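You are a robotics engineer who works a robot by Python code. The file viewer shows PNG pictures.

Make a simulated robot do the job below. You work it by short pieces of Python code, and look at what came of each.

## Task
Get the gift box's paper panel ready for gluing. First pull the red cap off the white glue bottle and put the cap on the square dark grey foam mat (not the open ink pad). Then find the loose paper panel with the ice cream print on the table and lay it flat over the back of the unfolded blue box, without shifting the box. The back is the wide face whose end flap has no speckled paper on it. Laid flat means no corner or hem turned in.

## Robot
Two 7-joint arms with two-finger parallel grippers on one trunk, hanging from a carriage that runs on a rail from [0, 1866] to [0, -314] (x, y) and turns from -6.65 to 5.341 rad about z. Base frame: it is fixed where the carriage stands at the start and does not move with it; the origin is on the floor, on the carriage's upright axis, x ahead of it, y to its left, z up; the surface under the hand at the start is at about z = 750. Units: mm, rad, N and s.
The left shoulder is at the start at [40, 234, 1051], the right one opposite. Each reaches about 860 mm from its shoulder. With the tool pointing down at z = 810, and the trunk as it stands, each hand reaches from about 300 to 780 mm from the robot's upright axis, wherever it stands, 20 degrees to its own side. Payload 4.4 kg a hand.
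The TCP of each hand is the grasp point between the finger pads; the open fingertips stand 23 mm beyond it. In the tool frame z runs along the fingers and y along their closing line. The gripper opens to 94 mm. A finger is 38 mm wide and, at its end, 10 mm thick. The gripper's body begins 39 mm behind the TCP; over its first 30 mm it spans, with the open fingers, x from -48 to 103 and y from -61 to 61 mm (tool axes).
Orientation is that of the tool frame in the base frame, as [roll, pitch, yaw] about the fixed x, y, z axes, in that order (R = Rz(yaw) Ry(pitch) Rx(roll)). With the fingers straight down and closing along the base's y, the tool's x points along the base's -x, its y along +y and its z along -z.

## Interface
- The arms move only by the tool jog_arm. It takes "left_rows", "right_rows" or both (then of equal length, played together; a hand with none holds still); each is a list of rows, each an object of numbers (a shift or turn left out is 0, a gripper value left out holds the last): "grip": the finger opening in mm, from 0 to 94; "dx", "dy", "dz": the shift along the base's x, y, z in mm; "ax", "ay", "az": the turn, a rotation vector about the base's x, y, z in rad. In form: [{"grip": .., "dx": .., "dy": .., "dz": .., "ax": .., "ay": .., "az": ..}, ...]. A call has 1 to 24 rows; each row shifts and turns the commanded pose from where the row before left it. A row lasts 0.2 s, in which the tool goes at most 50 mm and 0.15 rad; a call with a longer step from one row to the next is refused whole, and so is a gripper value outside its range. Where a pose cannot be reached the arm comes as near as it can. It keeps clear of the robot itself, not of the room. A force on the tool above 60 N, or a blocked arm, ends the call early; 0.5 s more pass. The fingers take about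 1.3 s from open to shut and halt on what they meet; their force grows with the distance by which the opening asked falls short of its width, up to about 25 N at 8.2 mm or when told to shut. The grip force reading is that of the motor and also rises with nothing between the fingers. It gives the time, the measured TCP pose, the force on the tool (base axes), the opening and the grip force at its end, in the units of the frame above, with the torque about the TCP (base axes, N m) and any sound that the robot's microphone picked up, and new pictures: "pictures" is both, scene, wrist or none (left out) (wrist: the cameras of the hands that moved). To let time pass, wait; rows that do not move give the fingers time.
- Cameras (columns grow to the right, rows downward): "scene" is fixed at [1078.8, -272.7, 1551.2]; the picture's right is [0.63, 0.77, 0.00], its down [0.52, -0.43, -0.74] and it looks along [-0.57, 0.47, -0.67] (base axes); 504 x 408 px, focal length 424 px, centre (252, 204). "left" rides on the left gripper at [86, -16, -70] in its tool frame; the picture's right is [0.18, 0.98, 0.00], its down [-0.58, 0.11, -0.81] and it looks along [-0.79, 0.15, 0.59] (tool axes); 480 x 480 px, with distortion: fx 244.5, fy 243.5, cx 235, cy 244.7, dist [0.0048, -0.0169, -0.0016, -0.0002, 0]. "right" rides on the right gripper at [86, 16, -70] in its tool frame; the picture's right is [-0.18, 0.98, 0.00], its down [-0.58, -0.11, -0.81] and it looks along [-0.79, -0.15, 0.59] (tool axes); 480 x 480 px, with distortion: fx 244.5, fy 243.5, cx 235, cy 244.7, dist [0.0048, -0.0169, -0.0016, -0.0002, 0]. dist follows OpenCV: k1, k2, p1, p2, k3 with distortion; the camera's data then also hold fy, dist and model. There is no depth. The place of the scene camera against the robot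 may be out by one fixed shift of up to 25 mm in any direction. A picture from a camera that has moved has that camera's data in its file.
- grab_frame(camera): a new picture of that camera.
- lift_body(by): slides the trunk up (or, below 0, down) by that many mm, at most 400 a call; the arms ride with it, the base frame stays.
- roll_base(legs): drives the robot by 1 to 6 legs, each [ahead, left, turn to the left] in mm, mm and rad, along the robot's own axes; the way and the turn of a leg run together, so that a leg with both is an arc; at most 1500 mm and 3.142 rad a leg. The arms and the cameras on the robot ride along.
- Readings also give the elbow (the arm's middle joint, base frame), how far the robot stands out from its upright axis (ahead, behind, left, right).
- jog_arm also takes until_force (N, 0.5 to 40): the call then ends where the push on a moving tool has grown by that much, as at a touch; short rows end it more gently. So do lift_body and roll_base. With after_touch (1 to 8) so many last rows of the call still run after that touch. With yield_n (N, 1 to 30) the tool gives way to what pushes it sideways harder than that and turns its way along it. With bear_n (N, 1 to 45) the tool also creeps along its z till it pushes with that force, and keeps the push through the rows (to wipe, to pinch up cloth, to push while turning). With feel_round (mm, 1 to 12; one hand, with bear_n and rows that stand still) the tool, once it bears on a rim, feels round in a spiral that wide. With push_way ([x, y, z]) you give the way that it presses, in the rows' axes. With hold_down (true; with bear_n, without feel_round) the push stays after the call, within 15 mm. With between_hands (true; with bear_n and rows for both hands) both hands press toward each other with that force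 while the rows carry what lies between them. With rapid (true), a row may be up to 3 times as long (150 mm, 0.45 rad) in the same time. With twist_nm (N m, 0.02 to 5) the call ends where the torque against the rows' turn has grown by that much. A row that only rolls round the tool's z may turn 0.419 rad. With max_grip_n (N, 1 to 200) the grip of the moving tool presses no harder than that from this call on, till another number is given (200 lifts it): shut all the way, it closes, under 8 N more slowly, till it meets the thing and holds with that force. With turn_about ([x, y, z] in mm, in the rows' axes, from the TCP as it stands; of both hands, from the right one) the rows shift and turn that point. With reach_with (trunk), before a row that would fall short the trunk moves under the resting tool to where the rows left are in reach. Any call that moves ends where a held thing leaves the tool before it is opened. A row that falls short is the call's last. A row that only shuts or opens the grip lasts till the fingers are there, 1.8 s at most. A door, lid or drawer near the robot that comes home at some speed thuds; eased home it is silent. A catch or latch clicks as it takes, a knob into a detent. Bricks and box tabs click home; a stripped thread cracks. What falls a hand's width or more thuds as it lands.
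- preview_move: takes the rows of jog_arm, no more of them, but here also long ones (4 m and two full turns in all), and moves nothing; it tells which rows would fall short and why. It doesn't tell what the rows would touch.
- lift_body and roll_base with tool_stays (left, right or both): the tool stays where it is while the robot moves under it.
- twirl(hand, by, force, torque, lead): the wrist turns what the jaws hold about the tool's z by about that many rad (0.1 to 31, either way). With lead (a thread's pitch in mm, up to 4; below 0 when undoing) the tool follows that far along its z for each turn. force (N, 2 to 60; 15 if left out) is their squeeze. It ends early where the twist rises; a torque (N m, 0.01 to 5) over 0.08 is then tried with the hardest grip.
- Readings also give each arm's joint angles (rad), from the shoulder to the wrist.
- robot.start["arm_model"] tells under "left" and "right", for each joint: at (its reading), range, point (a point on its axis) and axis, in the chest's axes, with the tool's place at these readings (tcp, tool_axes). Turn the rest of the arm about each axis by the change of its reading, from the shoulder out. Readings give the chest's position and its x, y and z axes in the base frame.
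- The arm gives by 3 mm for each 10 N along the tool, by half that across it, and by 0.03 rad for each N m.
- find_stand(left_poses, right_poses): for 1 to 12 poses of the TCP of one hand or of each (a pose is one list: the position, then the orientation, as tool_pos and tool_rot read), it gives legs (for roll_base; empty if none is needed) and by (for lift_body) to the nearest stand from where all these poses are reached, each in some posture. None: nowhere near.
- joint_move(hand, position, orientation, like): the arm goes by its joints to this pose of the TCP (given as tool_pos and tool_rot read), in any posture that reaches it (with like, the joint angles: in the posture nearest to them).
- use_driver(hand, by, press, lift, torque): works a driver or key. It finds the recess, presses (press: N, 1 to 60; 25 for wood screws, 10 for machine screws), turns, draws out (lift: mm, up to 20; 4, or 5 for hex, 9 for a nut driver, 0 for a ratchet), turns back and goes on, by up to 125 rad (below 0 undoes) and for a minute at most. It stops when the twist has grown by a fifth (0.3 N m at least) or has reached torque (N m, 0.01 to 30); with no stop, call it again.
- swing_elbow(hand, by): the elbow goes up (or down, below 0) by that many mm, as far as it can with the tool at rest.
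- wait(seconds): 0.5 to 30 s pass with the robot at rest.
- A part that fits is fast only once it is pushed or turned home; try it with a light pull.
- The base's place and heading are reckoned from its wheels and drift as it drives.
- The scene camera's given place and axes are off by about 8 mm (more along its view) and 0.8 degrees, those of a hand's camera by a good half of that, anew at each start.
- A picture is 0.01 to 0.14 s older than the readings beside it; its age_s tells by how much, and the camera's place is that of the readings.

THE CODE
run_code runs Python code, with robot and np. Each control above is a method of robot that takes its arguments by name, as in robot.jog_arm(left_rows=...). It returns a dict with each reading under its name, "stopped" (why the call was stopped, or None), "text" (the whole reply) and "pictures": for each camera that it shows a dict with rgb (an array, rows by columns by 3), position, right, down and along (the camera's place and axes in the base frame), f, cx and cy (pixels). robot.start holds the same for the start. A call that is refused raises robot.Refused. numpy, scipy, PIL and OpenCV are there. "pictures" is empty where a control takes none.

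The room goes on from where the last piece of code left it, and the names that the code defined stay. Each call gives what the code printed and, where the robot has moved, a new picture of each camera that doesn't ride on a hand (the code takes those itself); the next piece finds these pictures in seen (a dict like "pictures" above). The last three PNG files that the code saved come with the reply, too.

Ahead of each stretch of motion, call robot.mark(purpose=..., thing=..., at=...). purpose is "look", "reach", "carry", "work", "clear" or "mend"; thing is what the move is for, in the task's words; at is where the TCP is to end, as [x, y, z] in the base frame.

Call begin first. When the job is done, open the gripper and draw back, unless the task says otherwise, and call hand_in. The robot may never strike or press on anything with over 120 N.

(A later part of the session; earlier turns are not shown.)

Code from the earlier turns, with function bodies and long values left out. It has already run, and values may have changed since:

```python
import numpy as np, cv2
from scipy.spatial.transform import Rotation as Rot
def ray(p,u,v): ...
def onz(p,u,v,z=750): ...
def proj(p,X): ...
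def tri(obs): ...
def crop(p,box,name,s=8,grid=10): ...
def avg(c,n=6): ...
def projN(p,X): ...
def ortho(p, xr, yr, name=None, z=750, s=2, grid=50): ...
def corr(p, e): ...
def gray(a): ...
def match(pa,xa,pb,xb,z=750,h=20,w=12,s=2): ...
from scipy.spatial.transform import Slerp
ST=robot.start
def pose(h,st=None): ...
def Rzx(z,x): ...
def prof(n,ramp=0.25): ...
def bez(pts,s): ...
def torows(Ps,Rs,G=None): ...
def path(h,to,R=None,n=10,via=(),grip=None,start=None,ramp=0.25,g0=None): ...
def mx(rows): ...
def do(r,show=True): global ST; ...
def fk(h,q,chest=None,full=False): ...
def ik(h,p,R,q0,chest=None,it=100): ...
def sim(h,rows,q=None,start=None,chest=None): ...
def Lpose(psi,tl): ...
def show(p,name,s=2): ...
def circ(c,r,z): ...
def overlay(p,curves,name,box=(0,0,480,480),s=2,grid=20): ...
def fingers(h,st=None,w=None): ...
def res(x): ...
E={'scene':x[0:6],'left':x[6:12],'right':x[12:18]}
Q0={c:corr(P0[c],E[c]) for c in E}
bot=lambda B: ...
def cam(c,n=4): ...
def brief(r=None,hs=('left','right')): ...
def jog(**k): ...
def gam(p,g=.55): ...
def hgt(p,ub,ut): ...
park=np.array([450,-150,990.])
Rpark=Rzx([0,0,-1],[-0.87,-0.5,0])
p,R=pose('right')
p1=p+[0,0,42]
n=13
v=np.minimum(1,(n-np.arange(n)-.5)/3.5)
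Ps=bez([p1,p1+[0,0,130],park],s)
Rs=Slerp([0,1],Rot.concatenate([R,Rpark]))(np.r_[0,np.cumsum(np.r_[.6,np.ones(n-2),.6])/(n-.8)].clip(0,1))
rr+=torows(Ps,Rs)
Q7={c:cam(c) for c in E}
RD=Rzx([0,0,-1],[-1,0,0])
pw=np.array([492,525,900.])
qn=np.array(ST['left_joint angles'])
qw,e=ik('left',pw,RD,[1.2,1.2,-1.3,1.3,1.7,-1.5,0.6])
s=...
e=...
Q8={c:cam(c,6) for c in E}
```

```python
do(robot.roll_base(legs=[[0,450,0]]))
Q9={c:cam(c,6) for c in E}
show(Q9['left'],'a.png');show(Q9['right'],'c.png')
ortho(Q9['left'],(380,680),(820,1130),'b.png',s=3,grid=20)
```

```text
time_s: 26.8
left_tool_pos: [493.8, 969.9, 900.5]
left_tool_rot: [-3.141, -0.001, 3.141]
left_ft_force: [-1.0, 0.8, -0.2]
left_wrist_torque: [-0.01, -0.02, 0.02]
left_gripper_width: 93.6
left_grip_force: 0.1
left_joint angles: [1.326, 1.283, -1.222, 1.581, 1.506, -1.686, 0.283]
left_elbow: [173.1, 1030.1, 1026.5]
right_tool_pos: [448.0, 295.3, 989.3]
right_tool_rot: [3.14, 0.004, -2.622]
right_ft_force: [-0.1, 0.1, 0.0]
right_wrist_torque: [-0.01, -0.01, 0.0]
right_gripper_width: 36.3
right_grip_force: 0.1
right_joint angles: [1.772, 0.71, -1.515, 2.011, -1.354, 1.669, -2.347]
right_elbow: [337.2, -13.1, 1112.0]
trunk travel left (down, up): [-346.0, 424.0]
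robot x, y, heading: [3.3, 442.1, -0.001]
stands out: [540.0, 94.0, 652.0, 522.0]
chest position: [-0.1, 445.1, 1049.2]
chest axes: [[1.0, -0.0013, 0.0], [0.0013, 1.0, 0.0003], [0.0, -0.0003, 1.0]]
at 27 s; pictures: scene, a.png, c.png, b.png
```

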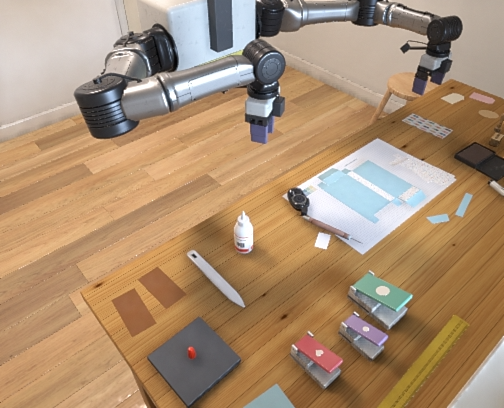

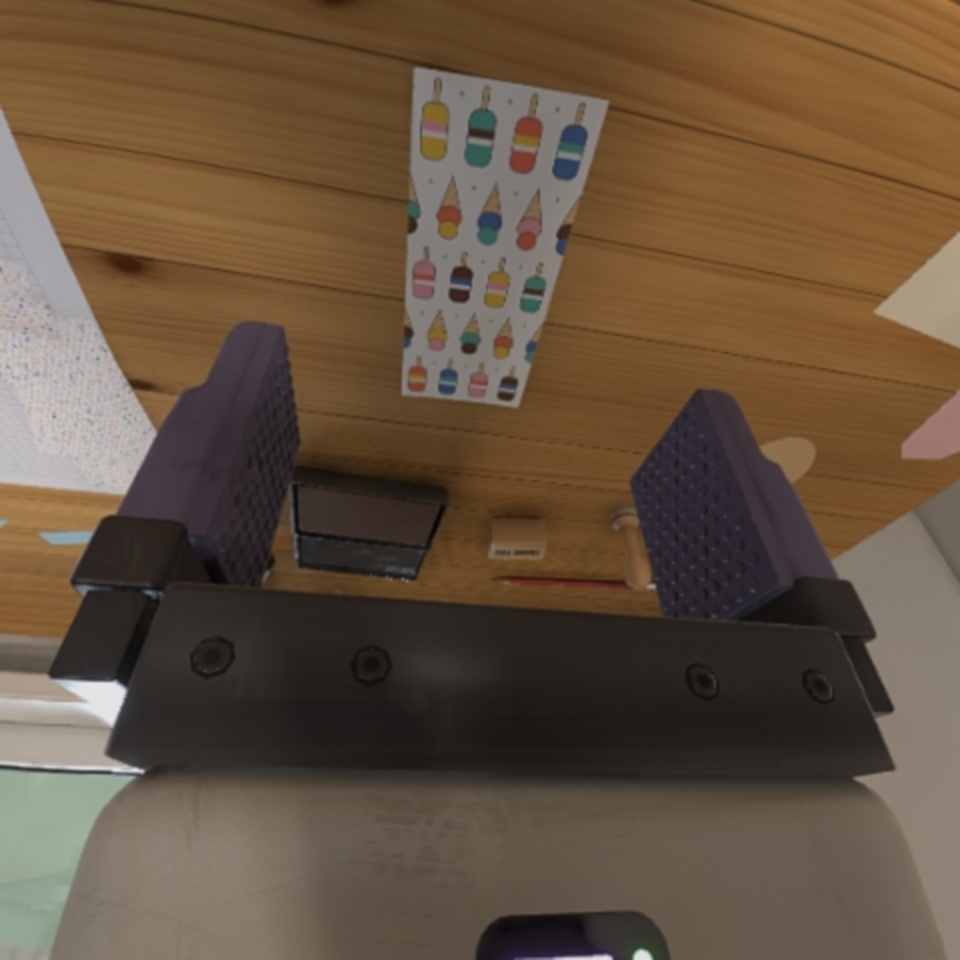

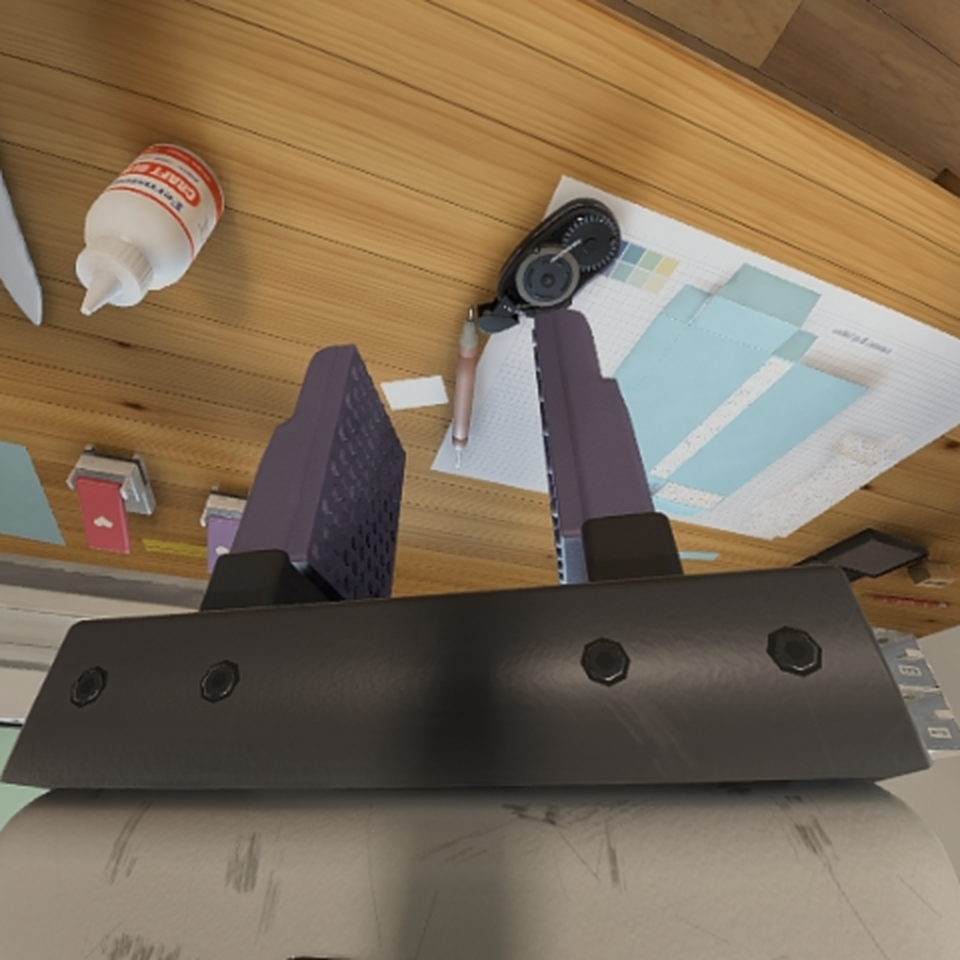

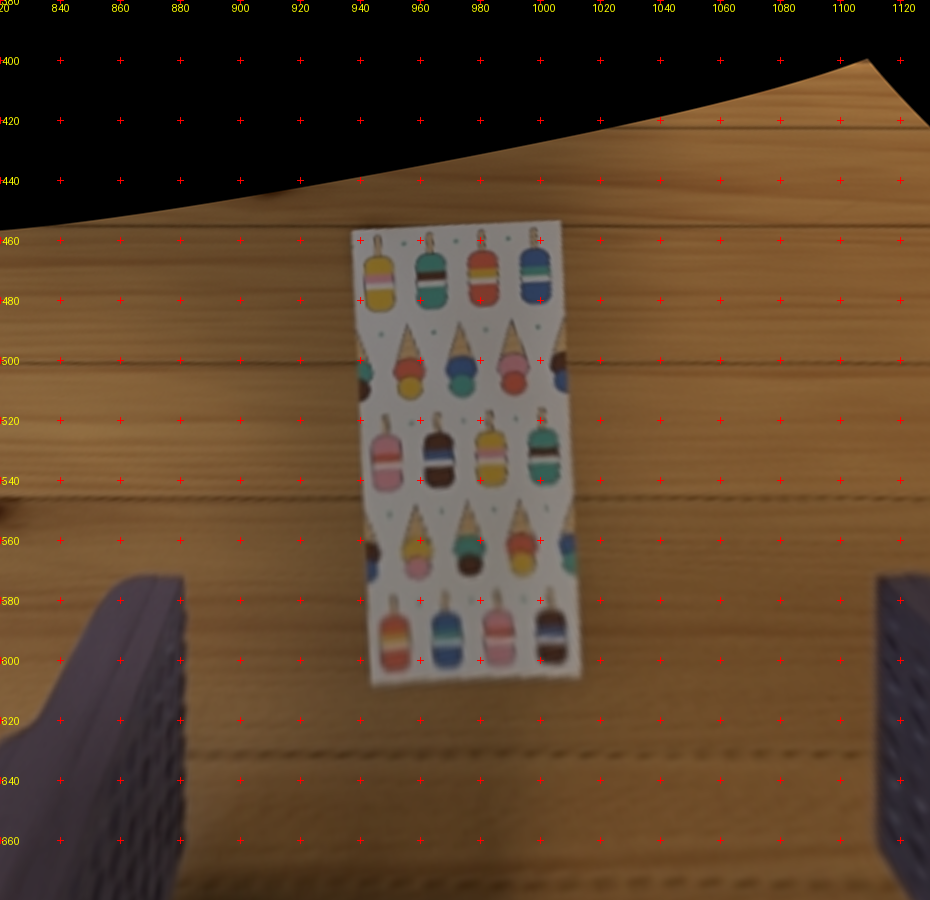

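```python
def Ryaw(d):return Rot.from_euler('z',d,degrees=True)*RD
pc=np.array([531.0,975.2]);RP=Ryaw(2.5)
robot.mark(purpose='reach',thing='paper panel with the ice cream print',at=[531,975,773])
jog(left_rows=path('left',np.r_[pc,781],RP,8,via=[np.r_[pc,850]],grip=44))
Q10={c:cam(c,6) for c in ['left']}
pan=np.array([(456.7,937,750),(453.2,1006.7,750),(606,1013.7,750),(608.5,943.5,750),(456.7,937,750)])
overlay(gam(Q10['left'],.7),[pan]+fingers('left'),'a.png')
ortho(gam(Q10['left'],.7),(430,650),(880,1070),'b.png',s=4,grid=20)
```

```text
t 28.7 stopped None {}
  left [530.8, 972.6, 780.6] [-3.134, -0.002, -3.097] F [-0.1, -0.1, 0.9] T [0.01, -0.02, -0.01] w 44.9 g 0.1
  right [448.0, 295.3, 989.3] [3.14, 0.004, -2.622] F [0.8, -0.3, 0.1] T [0.01, 0.0, 0.0] w 36.3 g 0.1
at 29 s; pictures: scene, a.png, b.png
```

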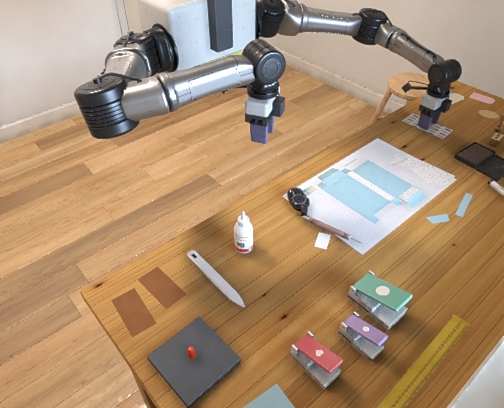

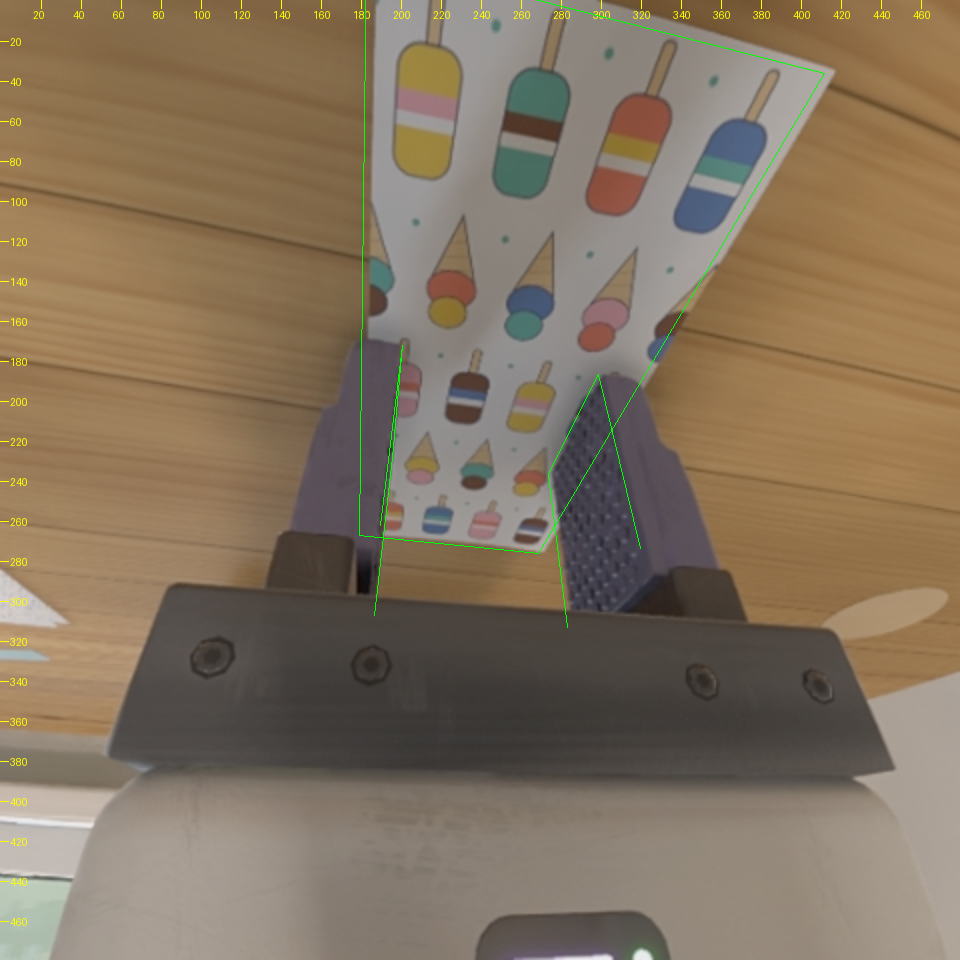

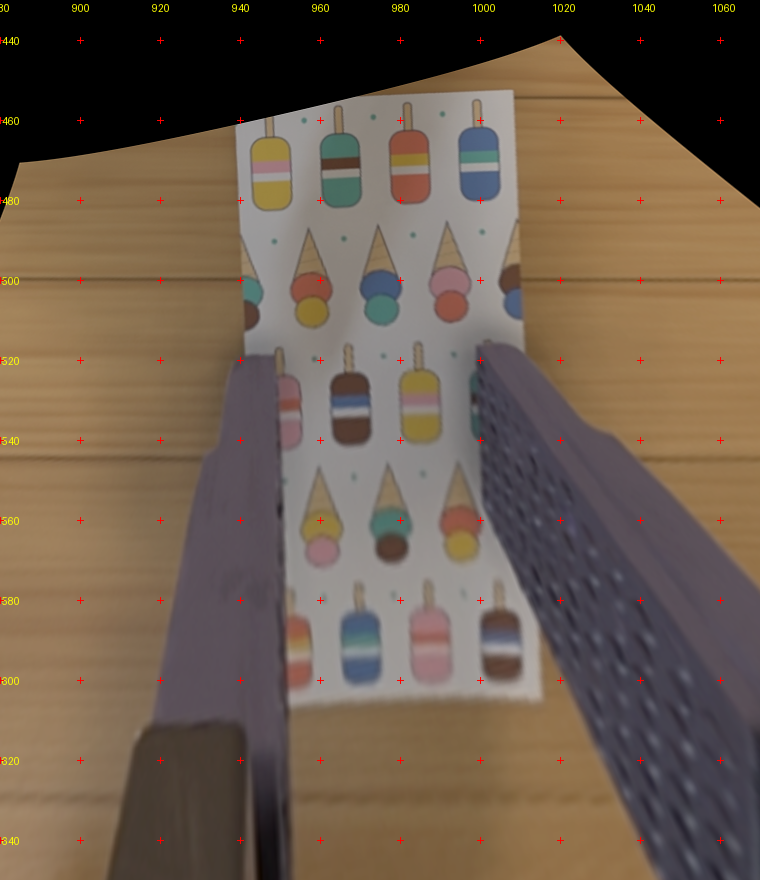

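```python
jog(left_rows=[{'dx':-.6,'dy':1.0,'dz':-2.5},{'dx':-.5,'dy':.8,'dz':-2.5}]+[{'dz':-d} for d in(1.5,1.2,1,1,1,1,1)],until_force=4)
Q11={c:cam(c,6) for c in ['left']}
ortho(gam(Q11['left'],.7),(430,650),(880,1070),'b.png',s=4,grid=20)
```

```text
t 30.3 stopped stopped in row 6 (left hand): the force on the tool changed by as much as was asked; the commanded pose now lies on the row's line, as far along as the tool got {'stopped in row 6 (left hand)': "the force on the tool changed by as much as was asked; the commanded pose now lies on the row's line, as far along as the tool got"}
  left [528.8, 975.4, 773.4] [-3.141, 0.004, -3.1] F [-0.7, -0.4, 0.1] T [0.03, 0.01, 0.01] w 42.3 g 0.4
  right [448.1, 295.3, 989.2] [3.14, 0.004, -2.622] F [-0.8, -0.3, -0.3] T [0.0, 0.03, 0.02] w 36.3 g 0.0
at 30 s; pictures: scene, b.png
```

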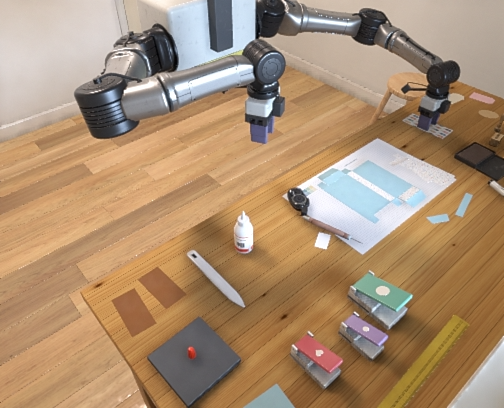

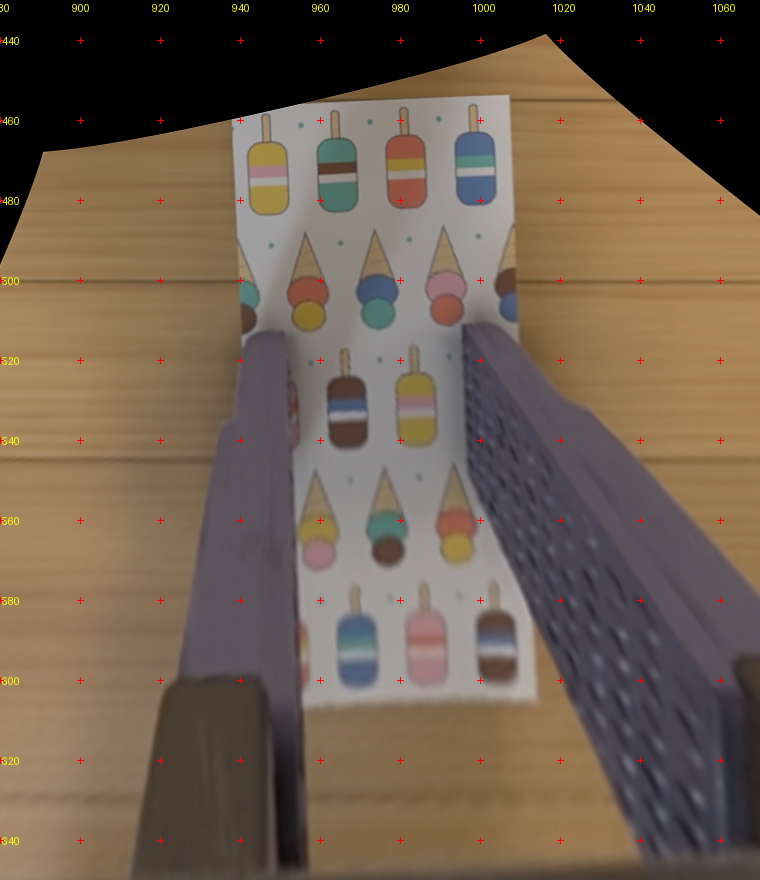

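```python
pickST=ST
robot.mark(purpose='work',thing='paper panel with the ice cream print',at=[529,975,773])
jog(left_rows=[{'dz':0},{'dz':0},{'grip':14},{'dz':0}],bear_n=5)
Q12={c:cam(c,6) for c in ['left','scene']}
show(gam(Q12['left'],.7),'a.png');crop(Q12['scene'],(385,85,470,150),'b.png',10)
```

```text
t 32.7 stopped None {'left_mean force': [0.08, -0.04, 4.47], 'right_mean force': [0.14, 0.03, -0.1]}
  left [529.8, 974.4, 774.5] [-3.133, 0.001, -3.095] F [0.9, -0.6, 6.9] T [-0.05, -0.03, -0.01] w 13.8 g 1.6
  right [448.4, 295.6, 989.4] [3.14, 0.004, -2.622] F [0.0, 0.5, 0.3] T [0.02, 0.01, -0.01] w 36.3 g 0.1
at 33 s; pictures: scene, a.png, b.png
```

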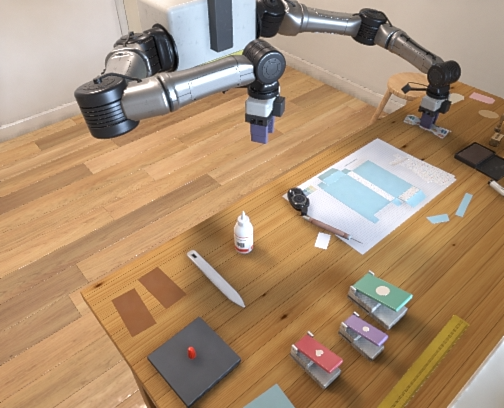

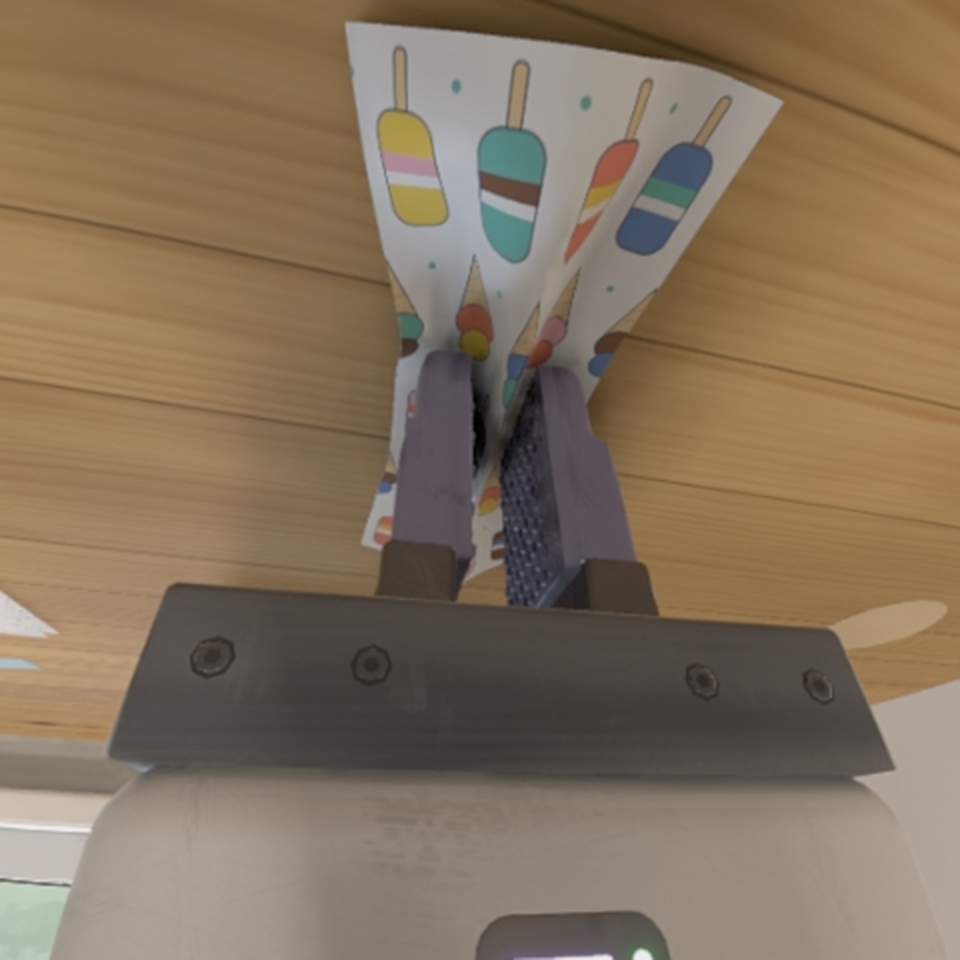

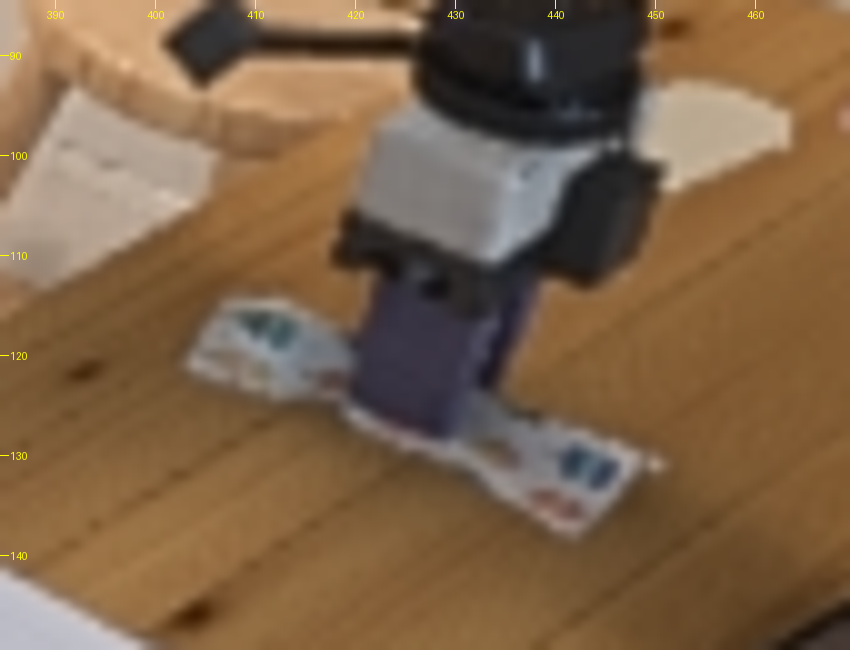

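```python
jog(left_rows=[{'grip':0}])
Q13={c:cam(c,4) for c in ['left']}
show(gam(Q13['left'],.7),'c.png')
robot.mark(purpose='carry',thing='paper panel with the ice cream print',at=[602,524,776])
jog(left_rows=[{'dz':d} for d in(3,6,7,4)])
Q14={c:cam(c,6) for c in ['left','scene']}
show(gam(Q14['left'],.7),'a.png');crop(Q14['scene'],(385,85,470,150),'b.png',10)
```

```text
t 34.3 stopped None {'left_mean force': [0.34, -0.15, 5.77], 'right_mean force': [0.15, 0.18, -0.02]}
  left [529.9, 974.3, 774.5] [-3.14, 0.002, -3.095] F [0.4, -0.2, 6.3] T [-0.02, 0.04, -0.02] w 1.9 g 15.1
  right [448.4, 295.7, 989.3] [3.14, 0.004, -2.622] F [-0.1, -0.7, -0.1] T [-0.05, -0.02, -0.01] w 36.3 g 0.0
t 35.4 stopped None {}
  left [529.2, 975.0, 792.2] [-3.14, 0.001, -3.095] F [0.4, -0.4, -0.4] T [0.0, 0.02, 0.02] w 1.9 g 14.6
  right [448.0, 295.3, 989.4] [3.14, 0.004, -2.622] F [1.1, -0.6, -0.4] T [-0.03, 0.0, 0.0] w 36.3 g 0.1
at 35 s; pictures: scene, c.png, a.png, b.png
```

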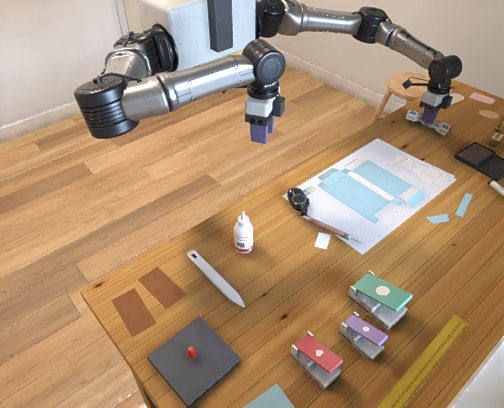

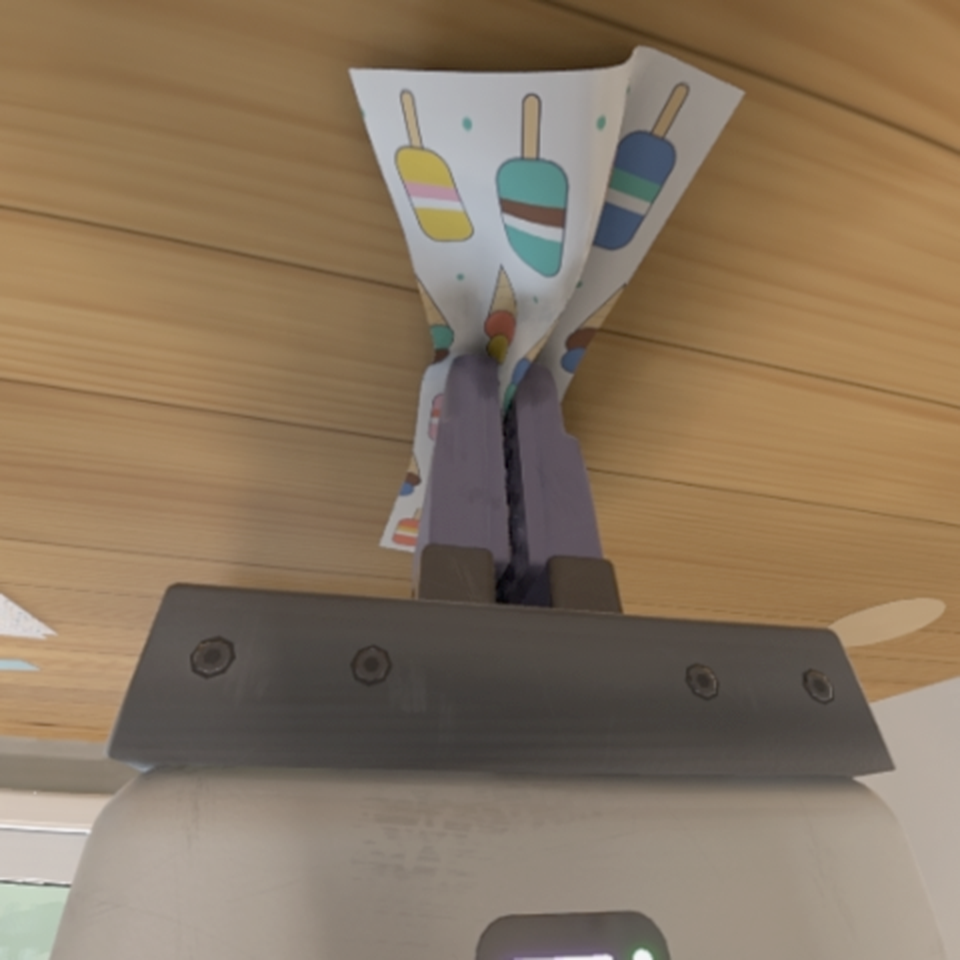

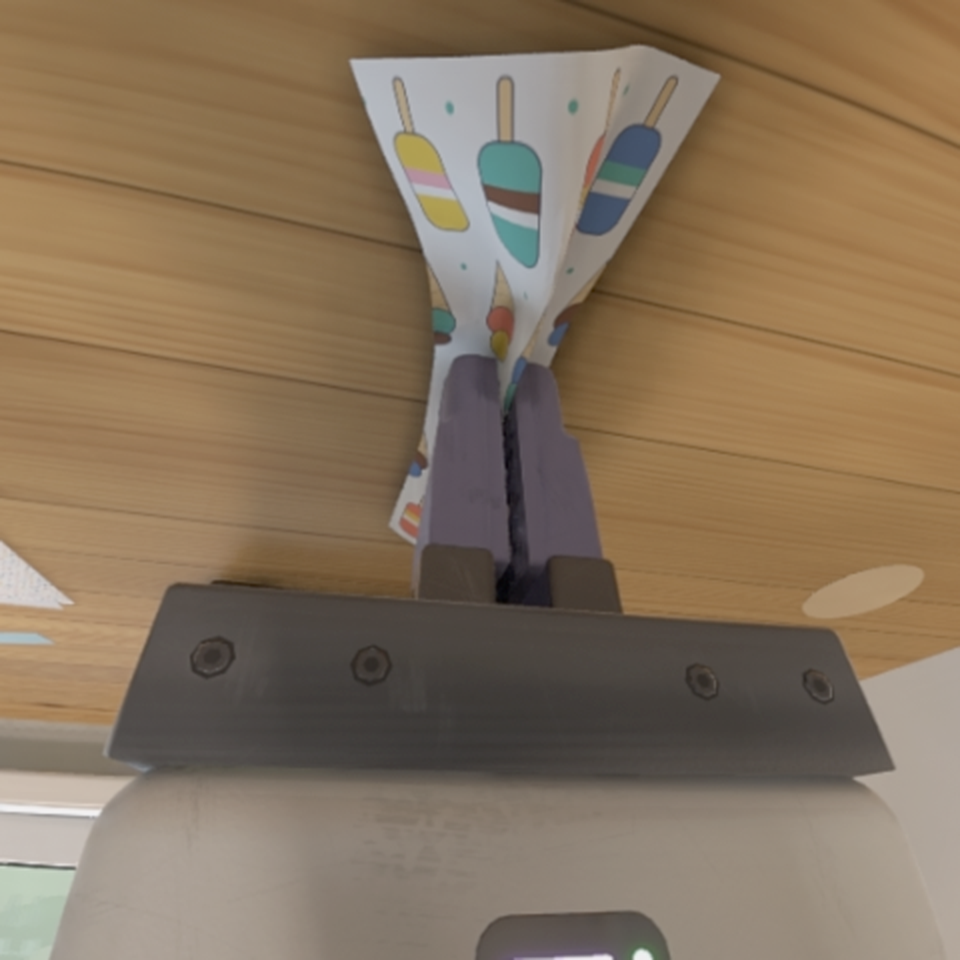

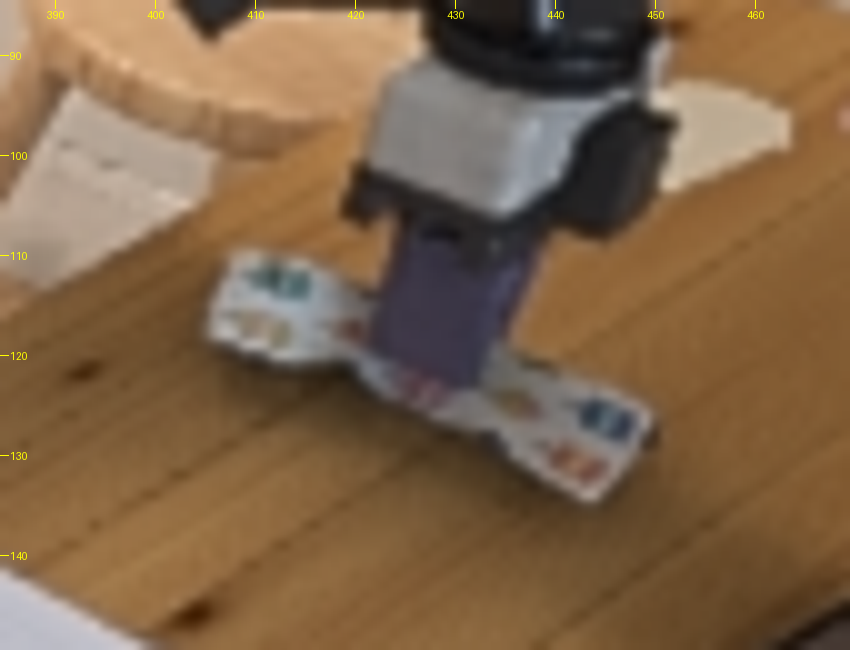

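```python
ortho(Q9['right'],(450,760),(400,720),'c.png',s=3,grid=20)
RB=Ryaw(-0.6);tb=np.array([601.5,524,806.])
rl=path('left',tb,RB,16,via=[(535,940,880),(601,540,880)])
print(mx(rl),robot.preview_move(left_rows=rl)['text'])
jog(left_rows=rl)
Q15={c:cam(c,6) for c in E}
show(gam(Q15['left'],1),'a.png')
ortho(Q15['left'],(450,760),(400,720),'b.png',s=3,grid=20,z=751)
```

```text
(np.float64(40.8), np.float64(0.005)) every row is in reach
t 39.0 stopped None {}
  left [602.1, 521.6, 805.6] [3.141, 0.002, 3.126] F [-0.5, -0.8, -0.2] T [-0.02, 0.01, 0.03] w 1.9 g 15.5
  right [448.0, 295.3, 989.3] [3.14, 0.004, -2.622] F [0.3, 0.1, 0.3] T [0.0, 0.02, 0.05] w 36.3 g 0.1
at 39 s; pictures: scene, c.png, a.png, b.png
```

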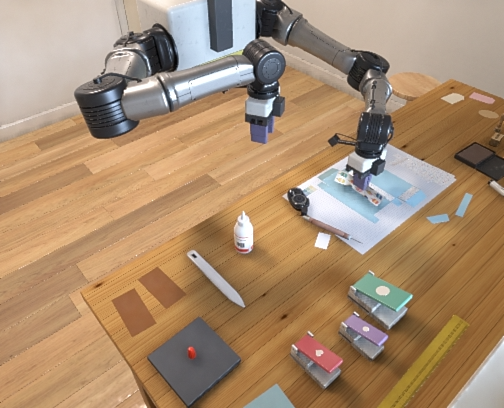

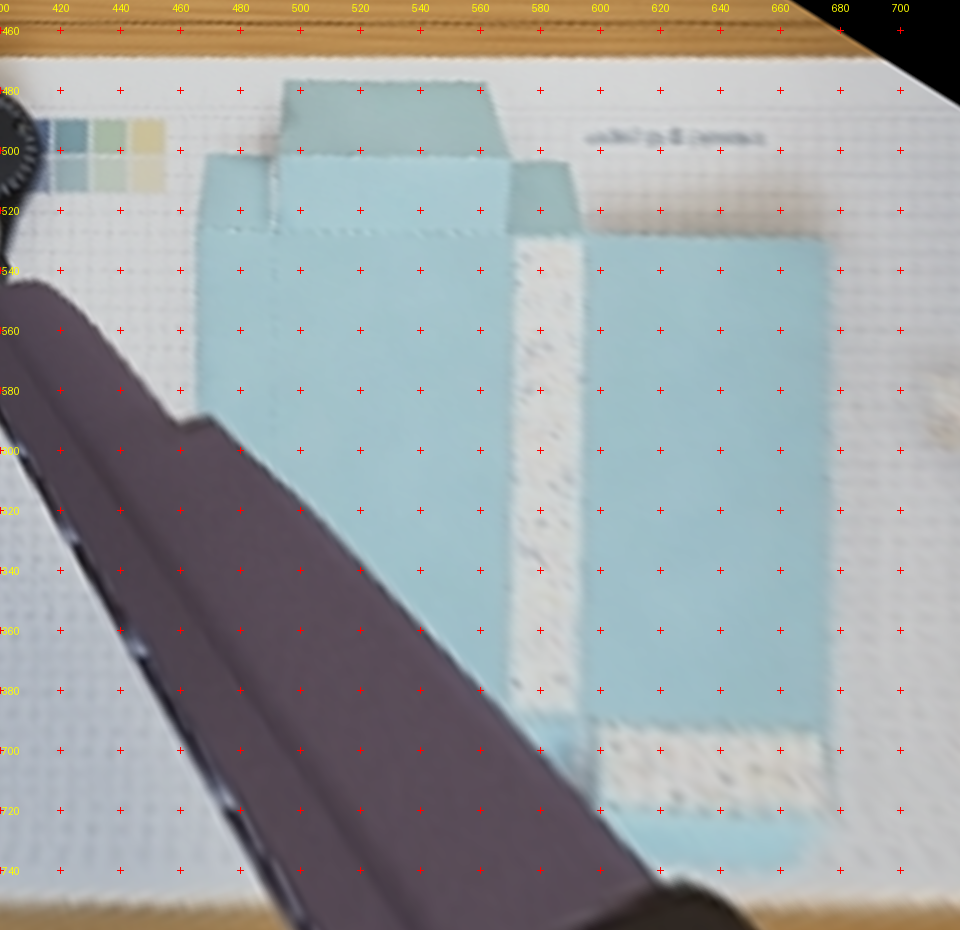

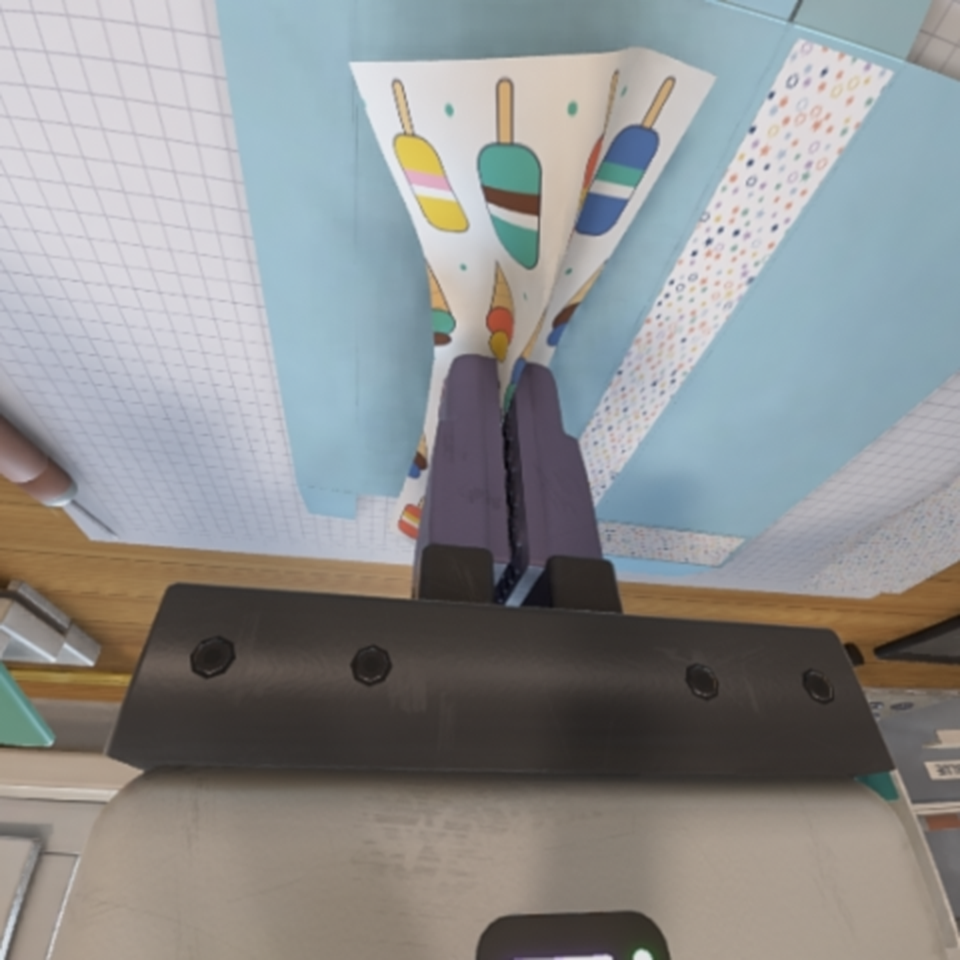

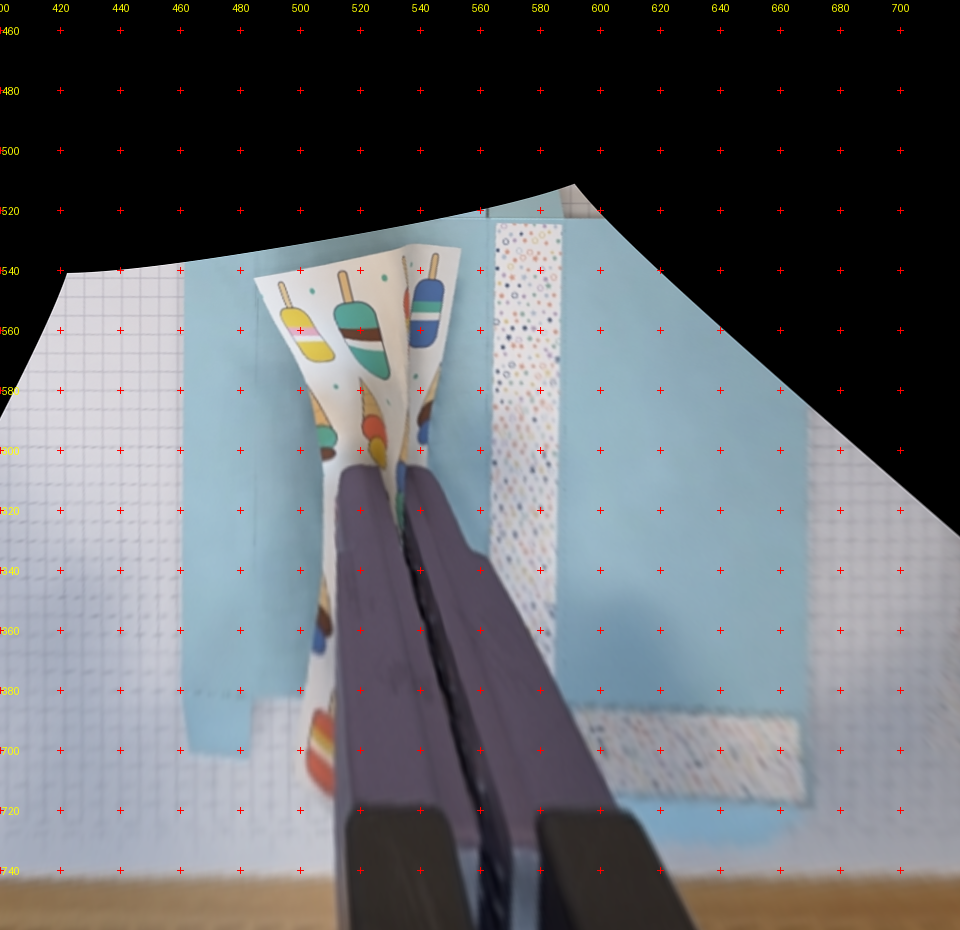

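```python
rows=[{'dx':-.2,'dy':.3,'dz':-5},{'dx':-.2,'dy':.3,'dz':-5},{'dz':-5},{'dz':-5},{'dz':-3.5},{'dz':-2}]+[{'dz':-1}]*9
jog(left_rows=rows,until_force=2.5)
Q16={c:cam(c,6) for c in E}
show(Q16['left'],'a.png')
ortho(Q16['left'],(450,760),(400,720),'b.png',s=3,grid=20,z=751)
crop(Q16['scene'],(310,150,410,230),'c.png',9)
```

```text
t 42.3 stopped stopped in row 14 (left hand): the force on the tool changed by as much as was asked; the commanded pose now lies on the row's line, as far along as the tool got {'stopped in row 14 (left hand)': "the force on the tool changed by as much as was asked; the commanded pose now lies on the row's line, as far along as the tool got"}
  left [601.8, 522.5, 775.1] [3.141, 0.002, 3.126] F [-0.1, 0.6, 1.9] T [0.01, -0.03, 0.01] w 1.9 g 14.5
  right [448.1, 295.3, 989.2] [3.14, 0.004, -2.622] F [-0.7, 0.1, 0.4] T [0.03, 0.0, -0.03] w 36.3 g 0.1
at 42 s; pictures: scene, a.png, b.png, c.png
```

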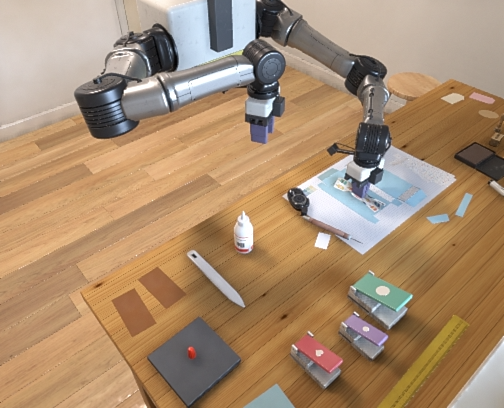

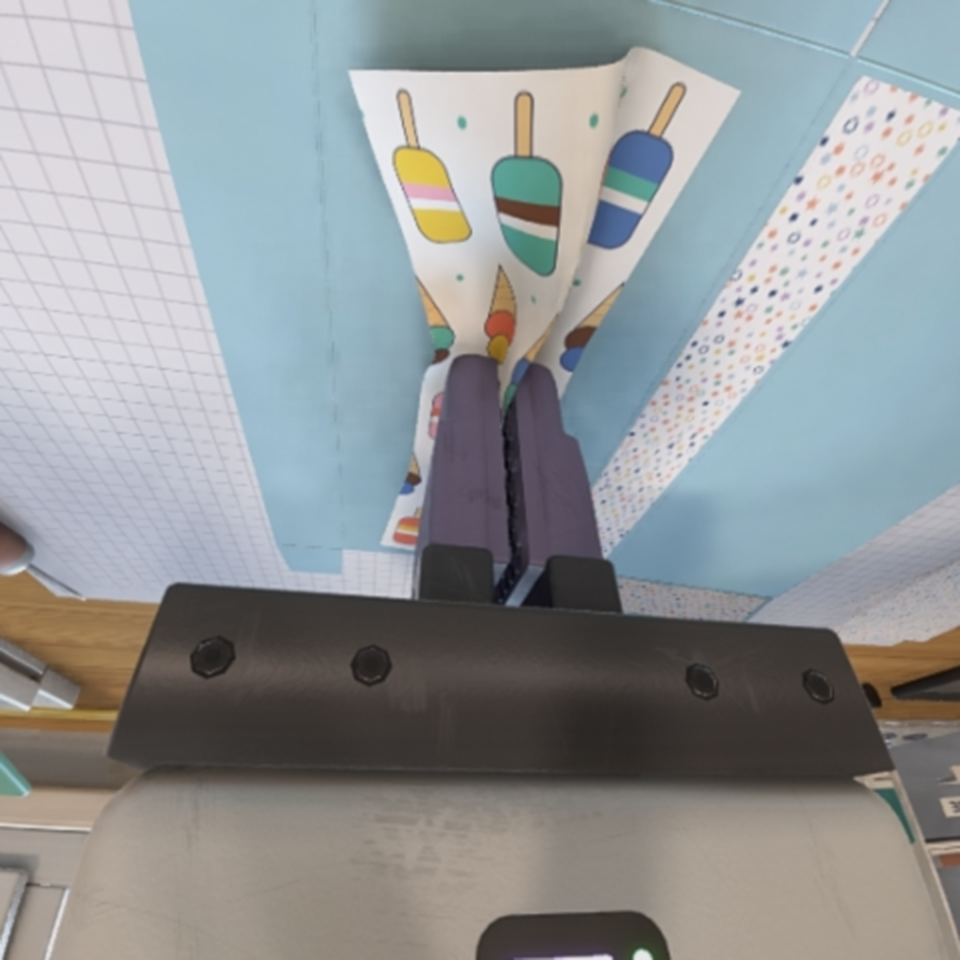

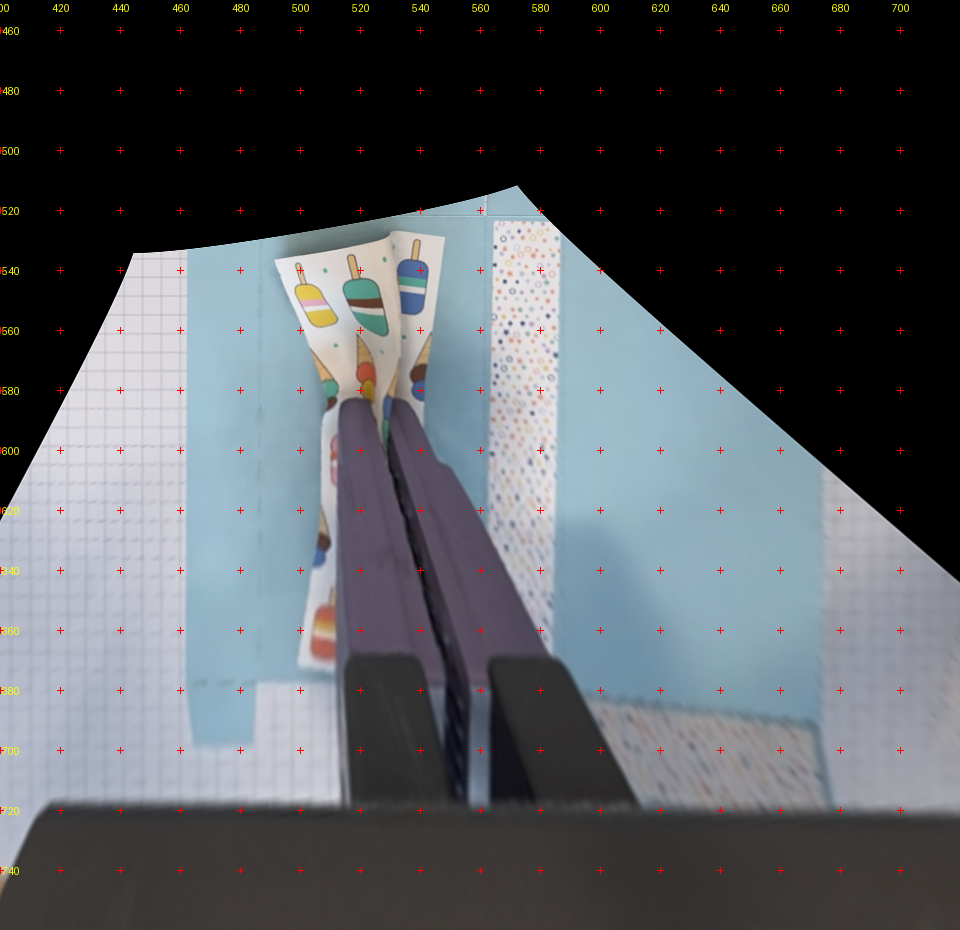

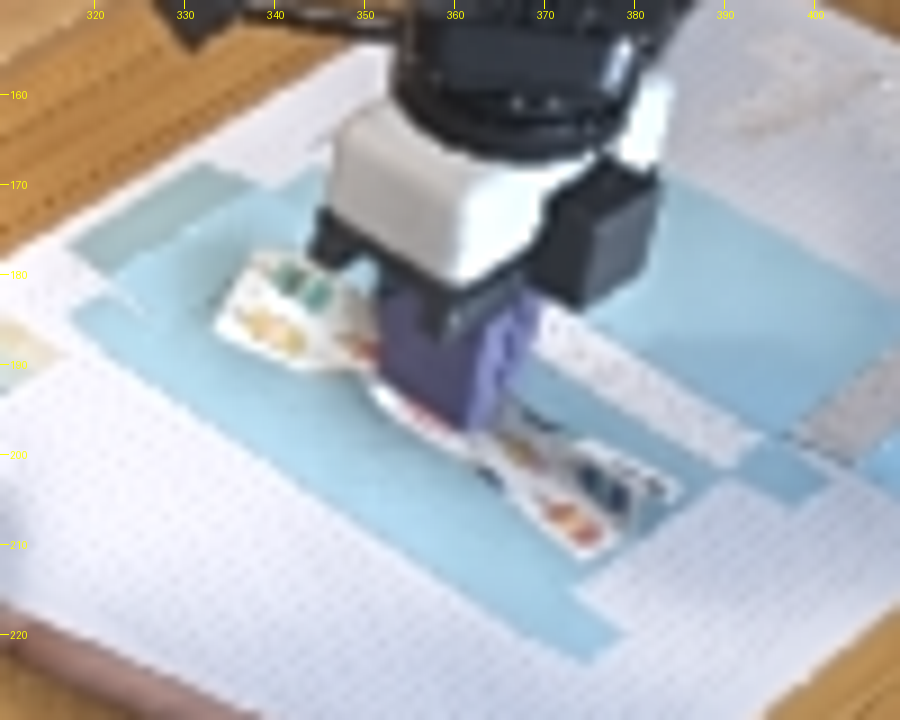

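```python
robot.mark(purpose='work',thing='paper panel with the ice cream print',at=[602,523,775])
jog(left_rows=[{'grip':18}])
Q17={c:cam(c,6) for c in E}
show(Q17['left'],'a.png')
ortho(Q17['left'],(450,760),(400,720),'b.png',s=3,grid=20,z=751)
crop(Q17['scene'],(310,150,410,230),'c.png',9)
```

```text
t 43.1 stopped None {'left_mean force': [0.24, 0.09, 1.39], 'right_mean force': [0.01, -0.01, -0.27]}
  left [602.0, 522.5, 774.6] [3.141, 0.002, 3.126] F [-0.1, 0.1, 1.5] T [0.0, 0.01, 0.01] w 18.0 g 0.0
  right [448.1, 295.3, 989.3] [3.14, 0.004, -2.622] F [-0.2, 0.4, 0.3] T [0.0, 0.0, -0.03] w 36.3 g 0.0
at 43 s; pictures: scene, a.png, b.png, c.png
```

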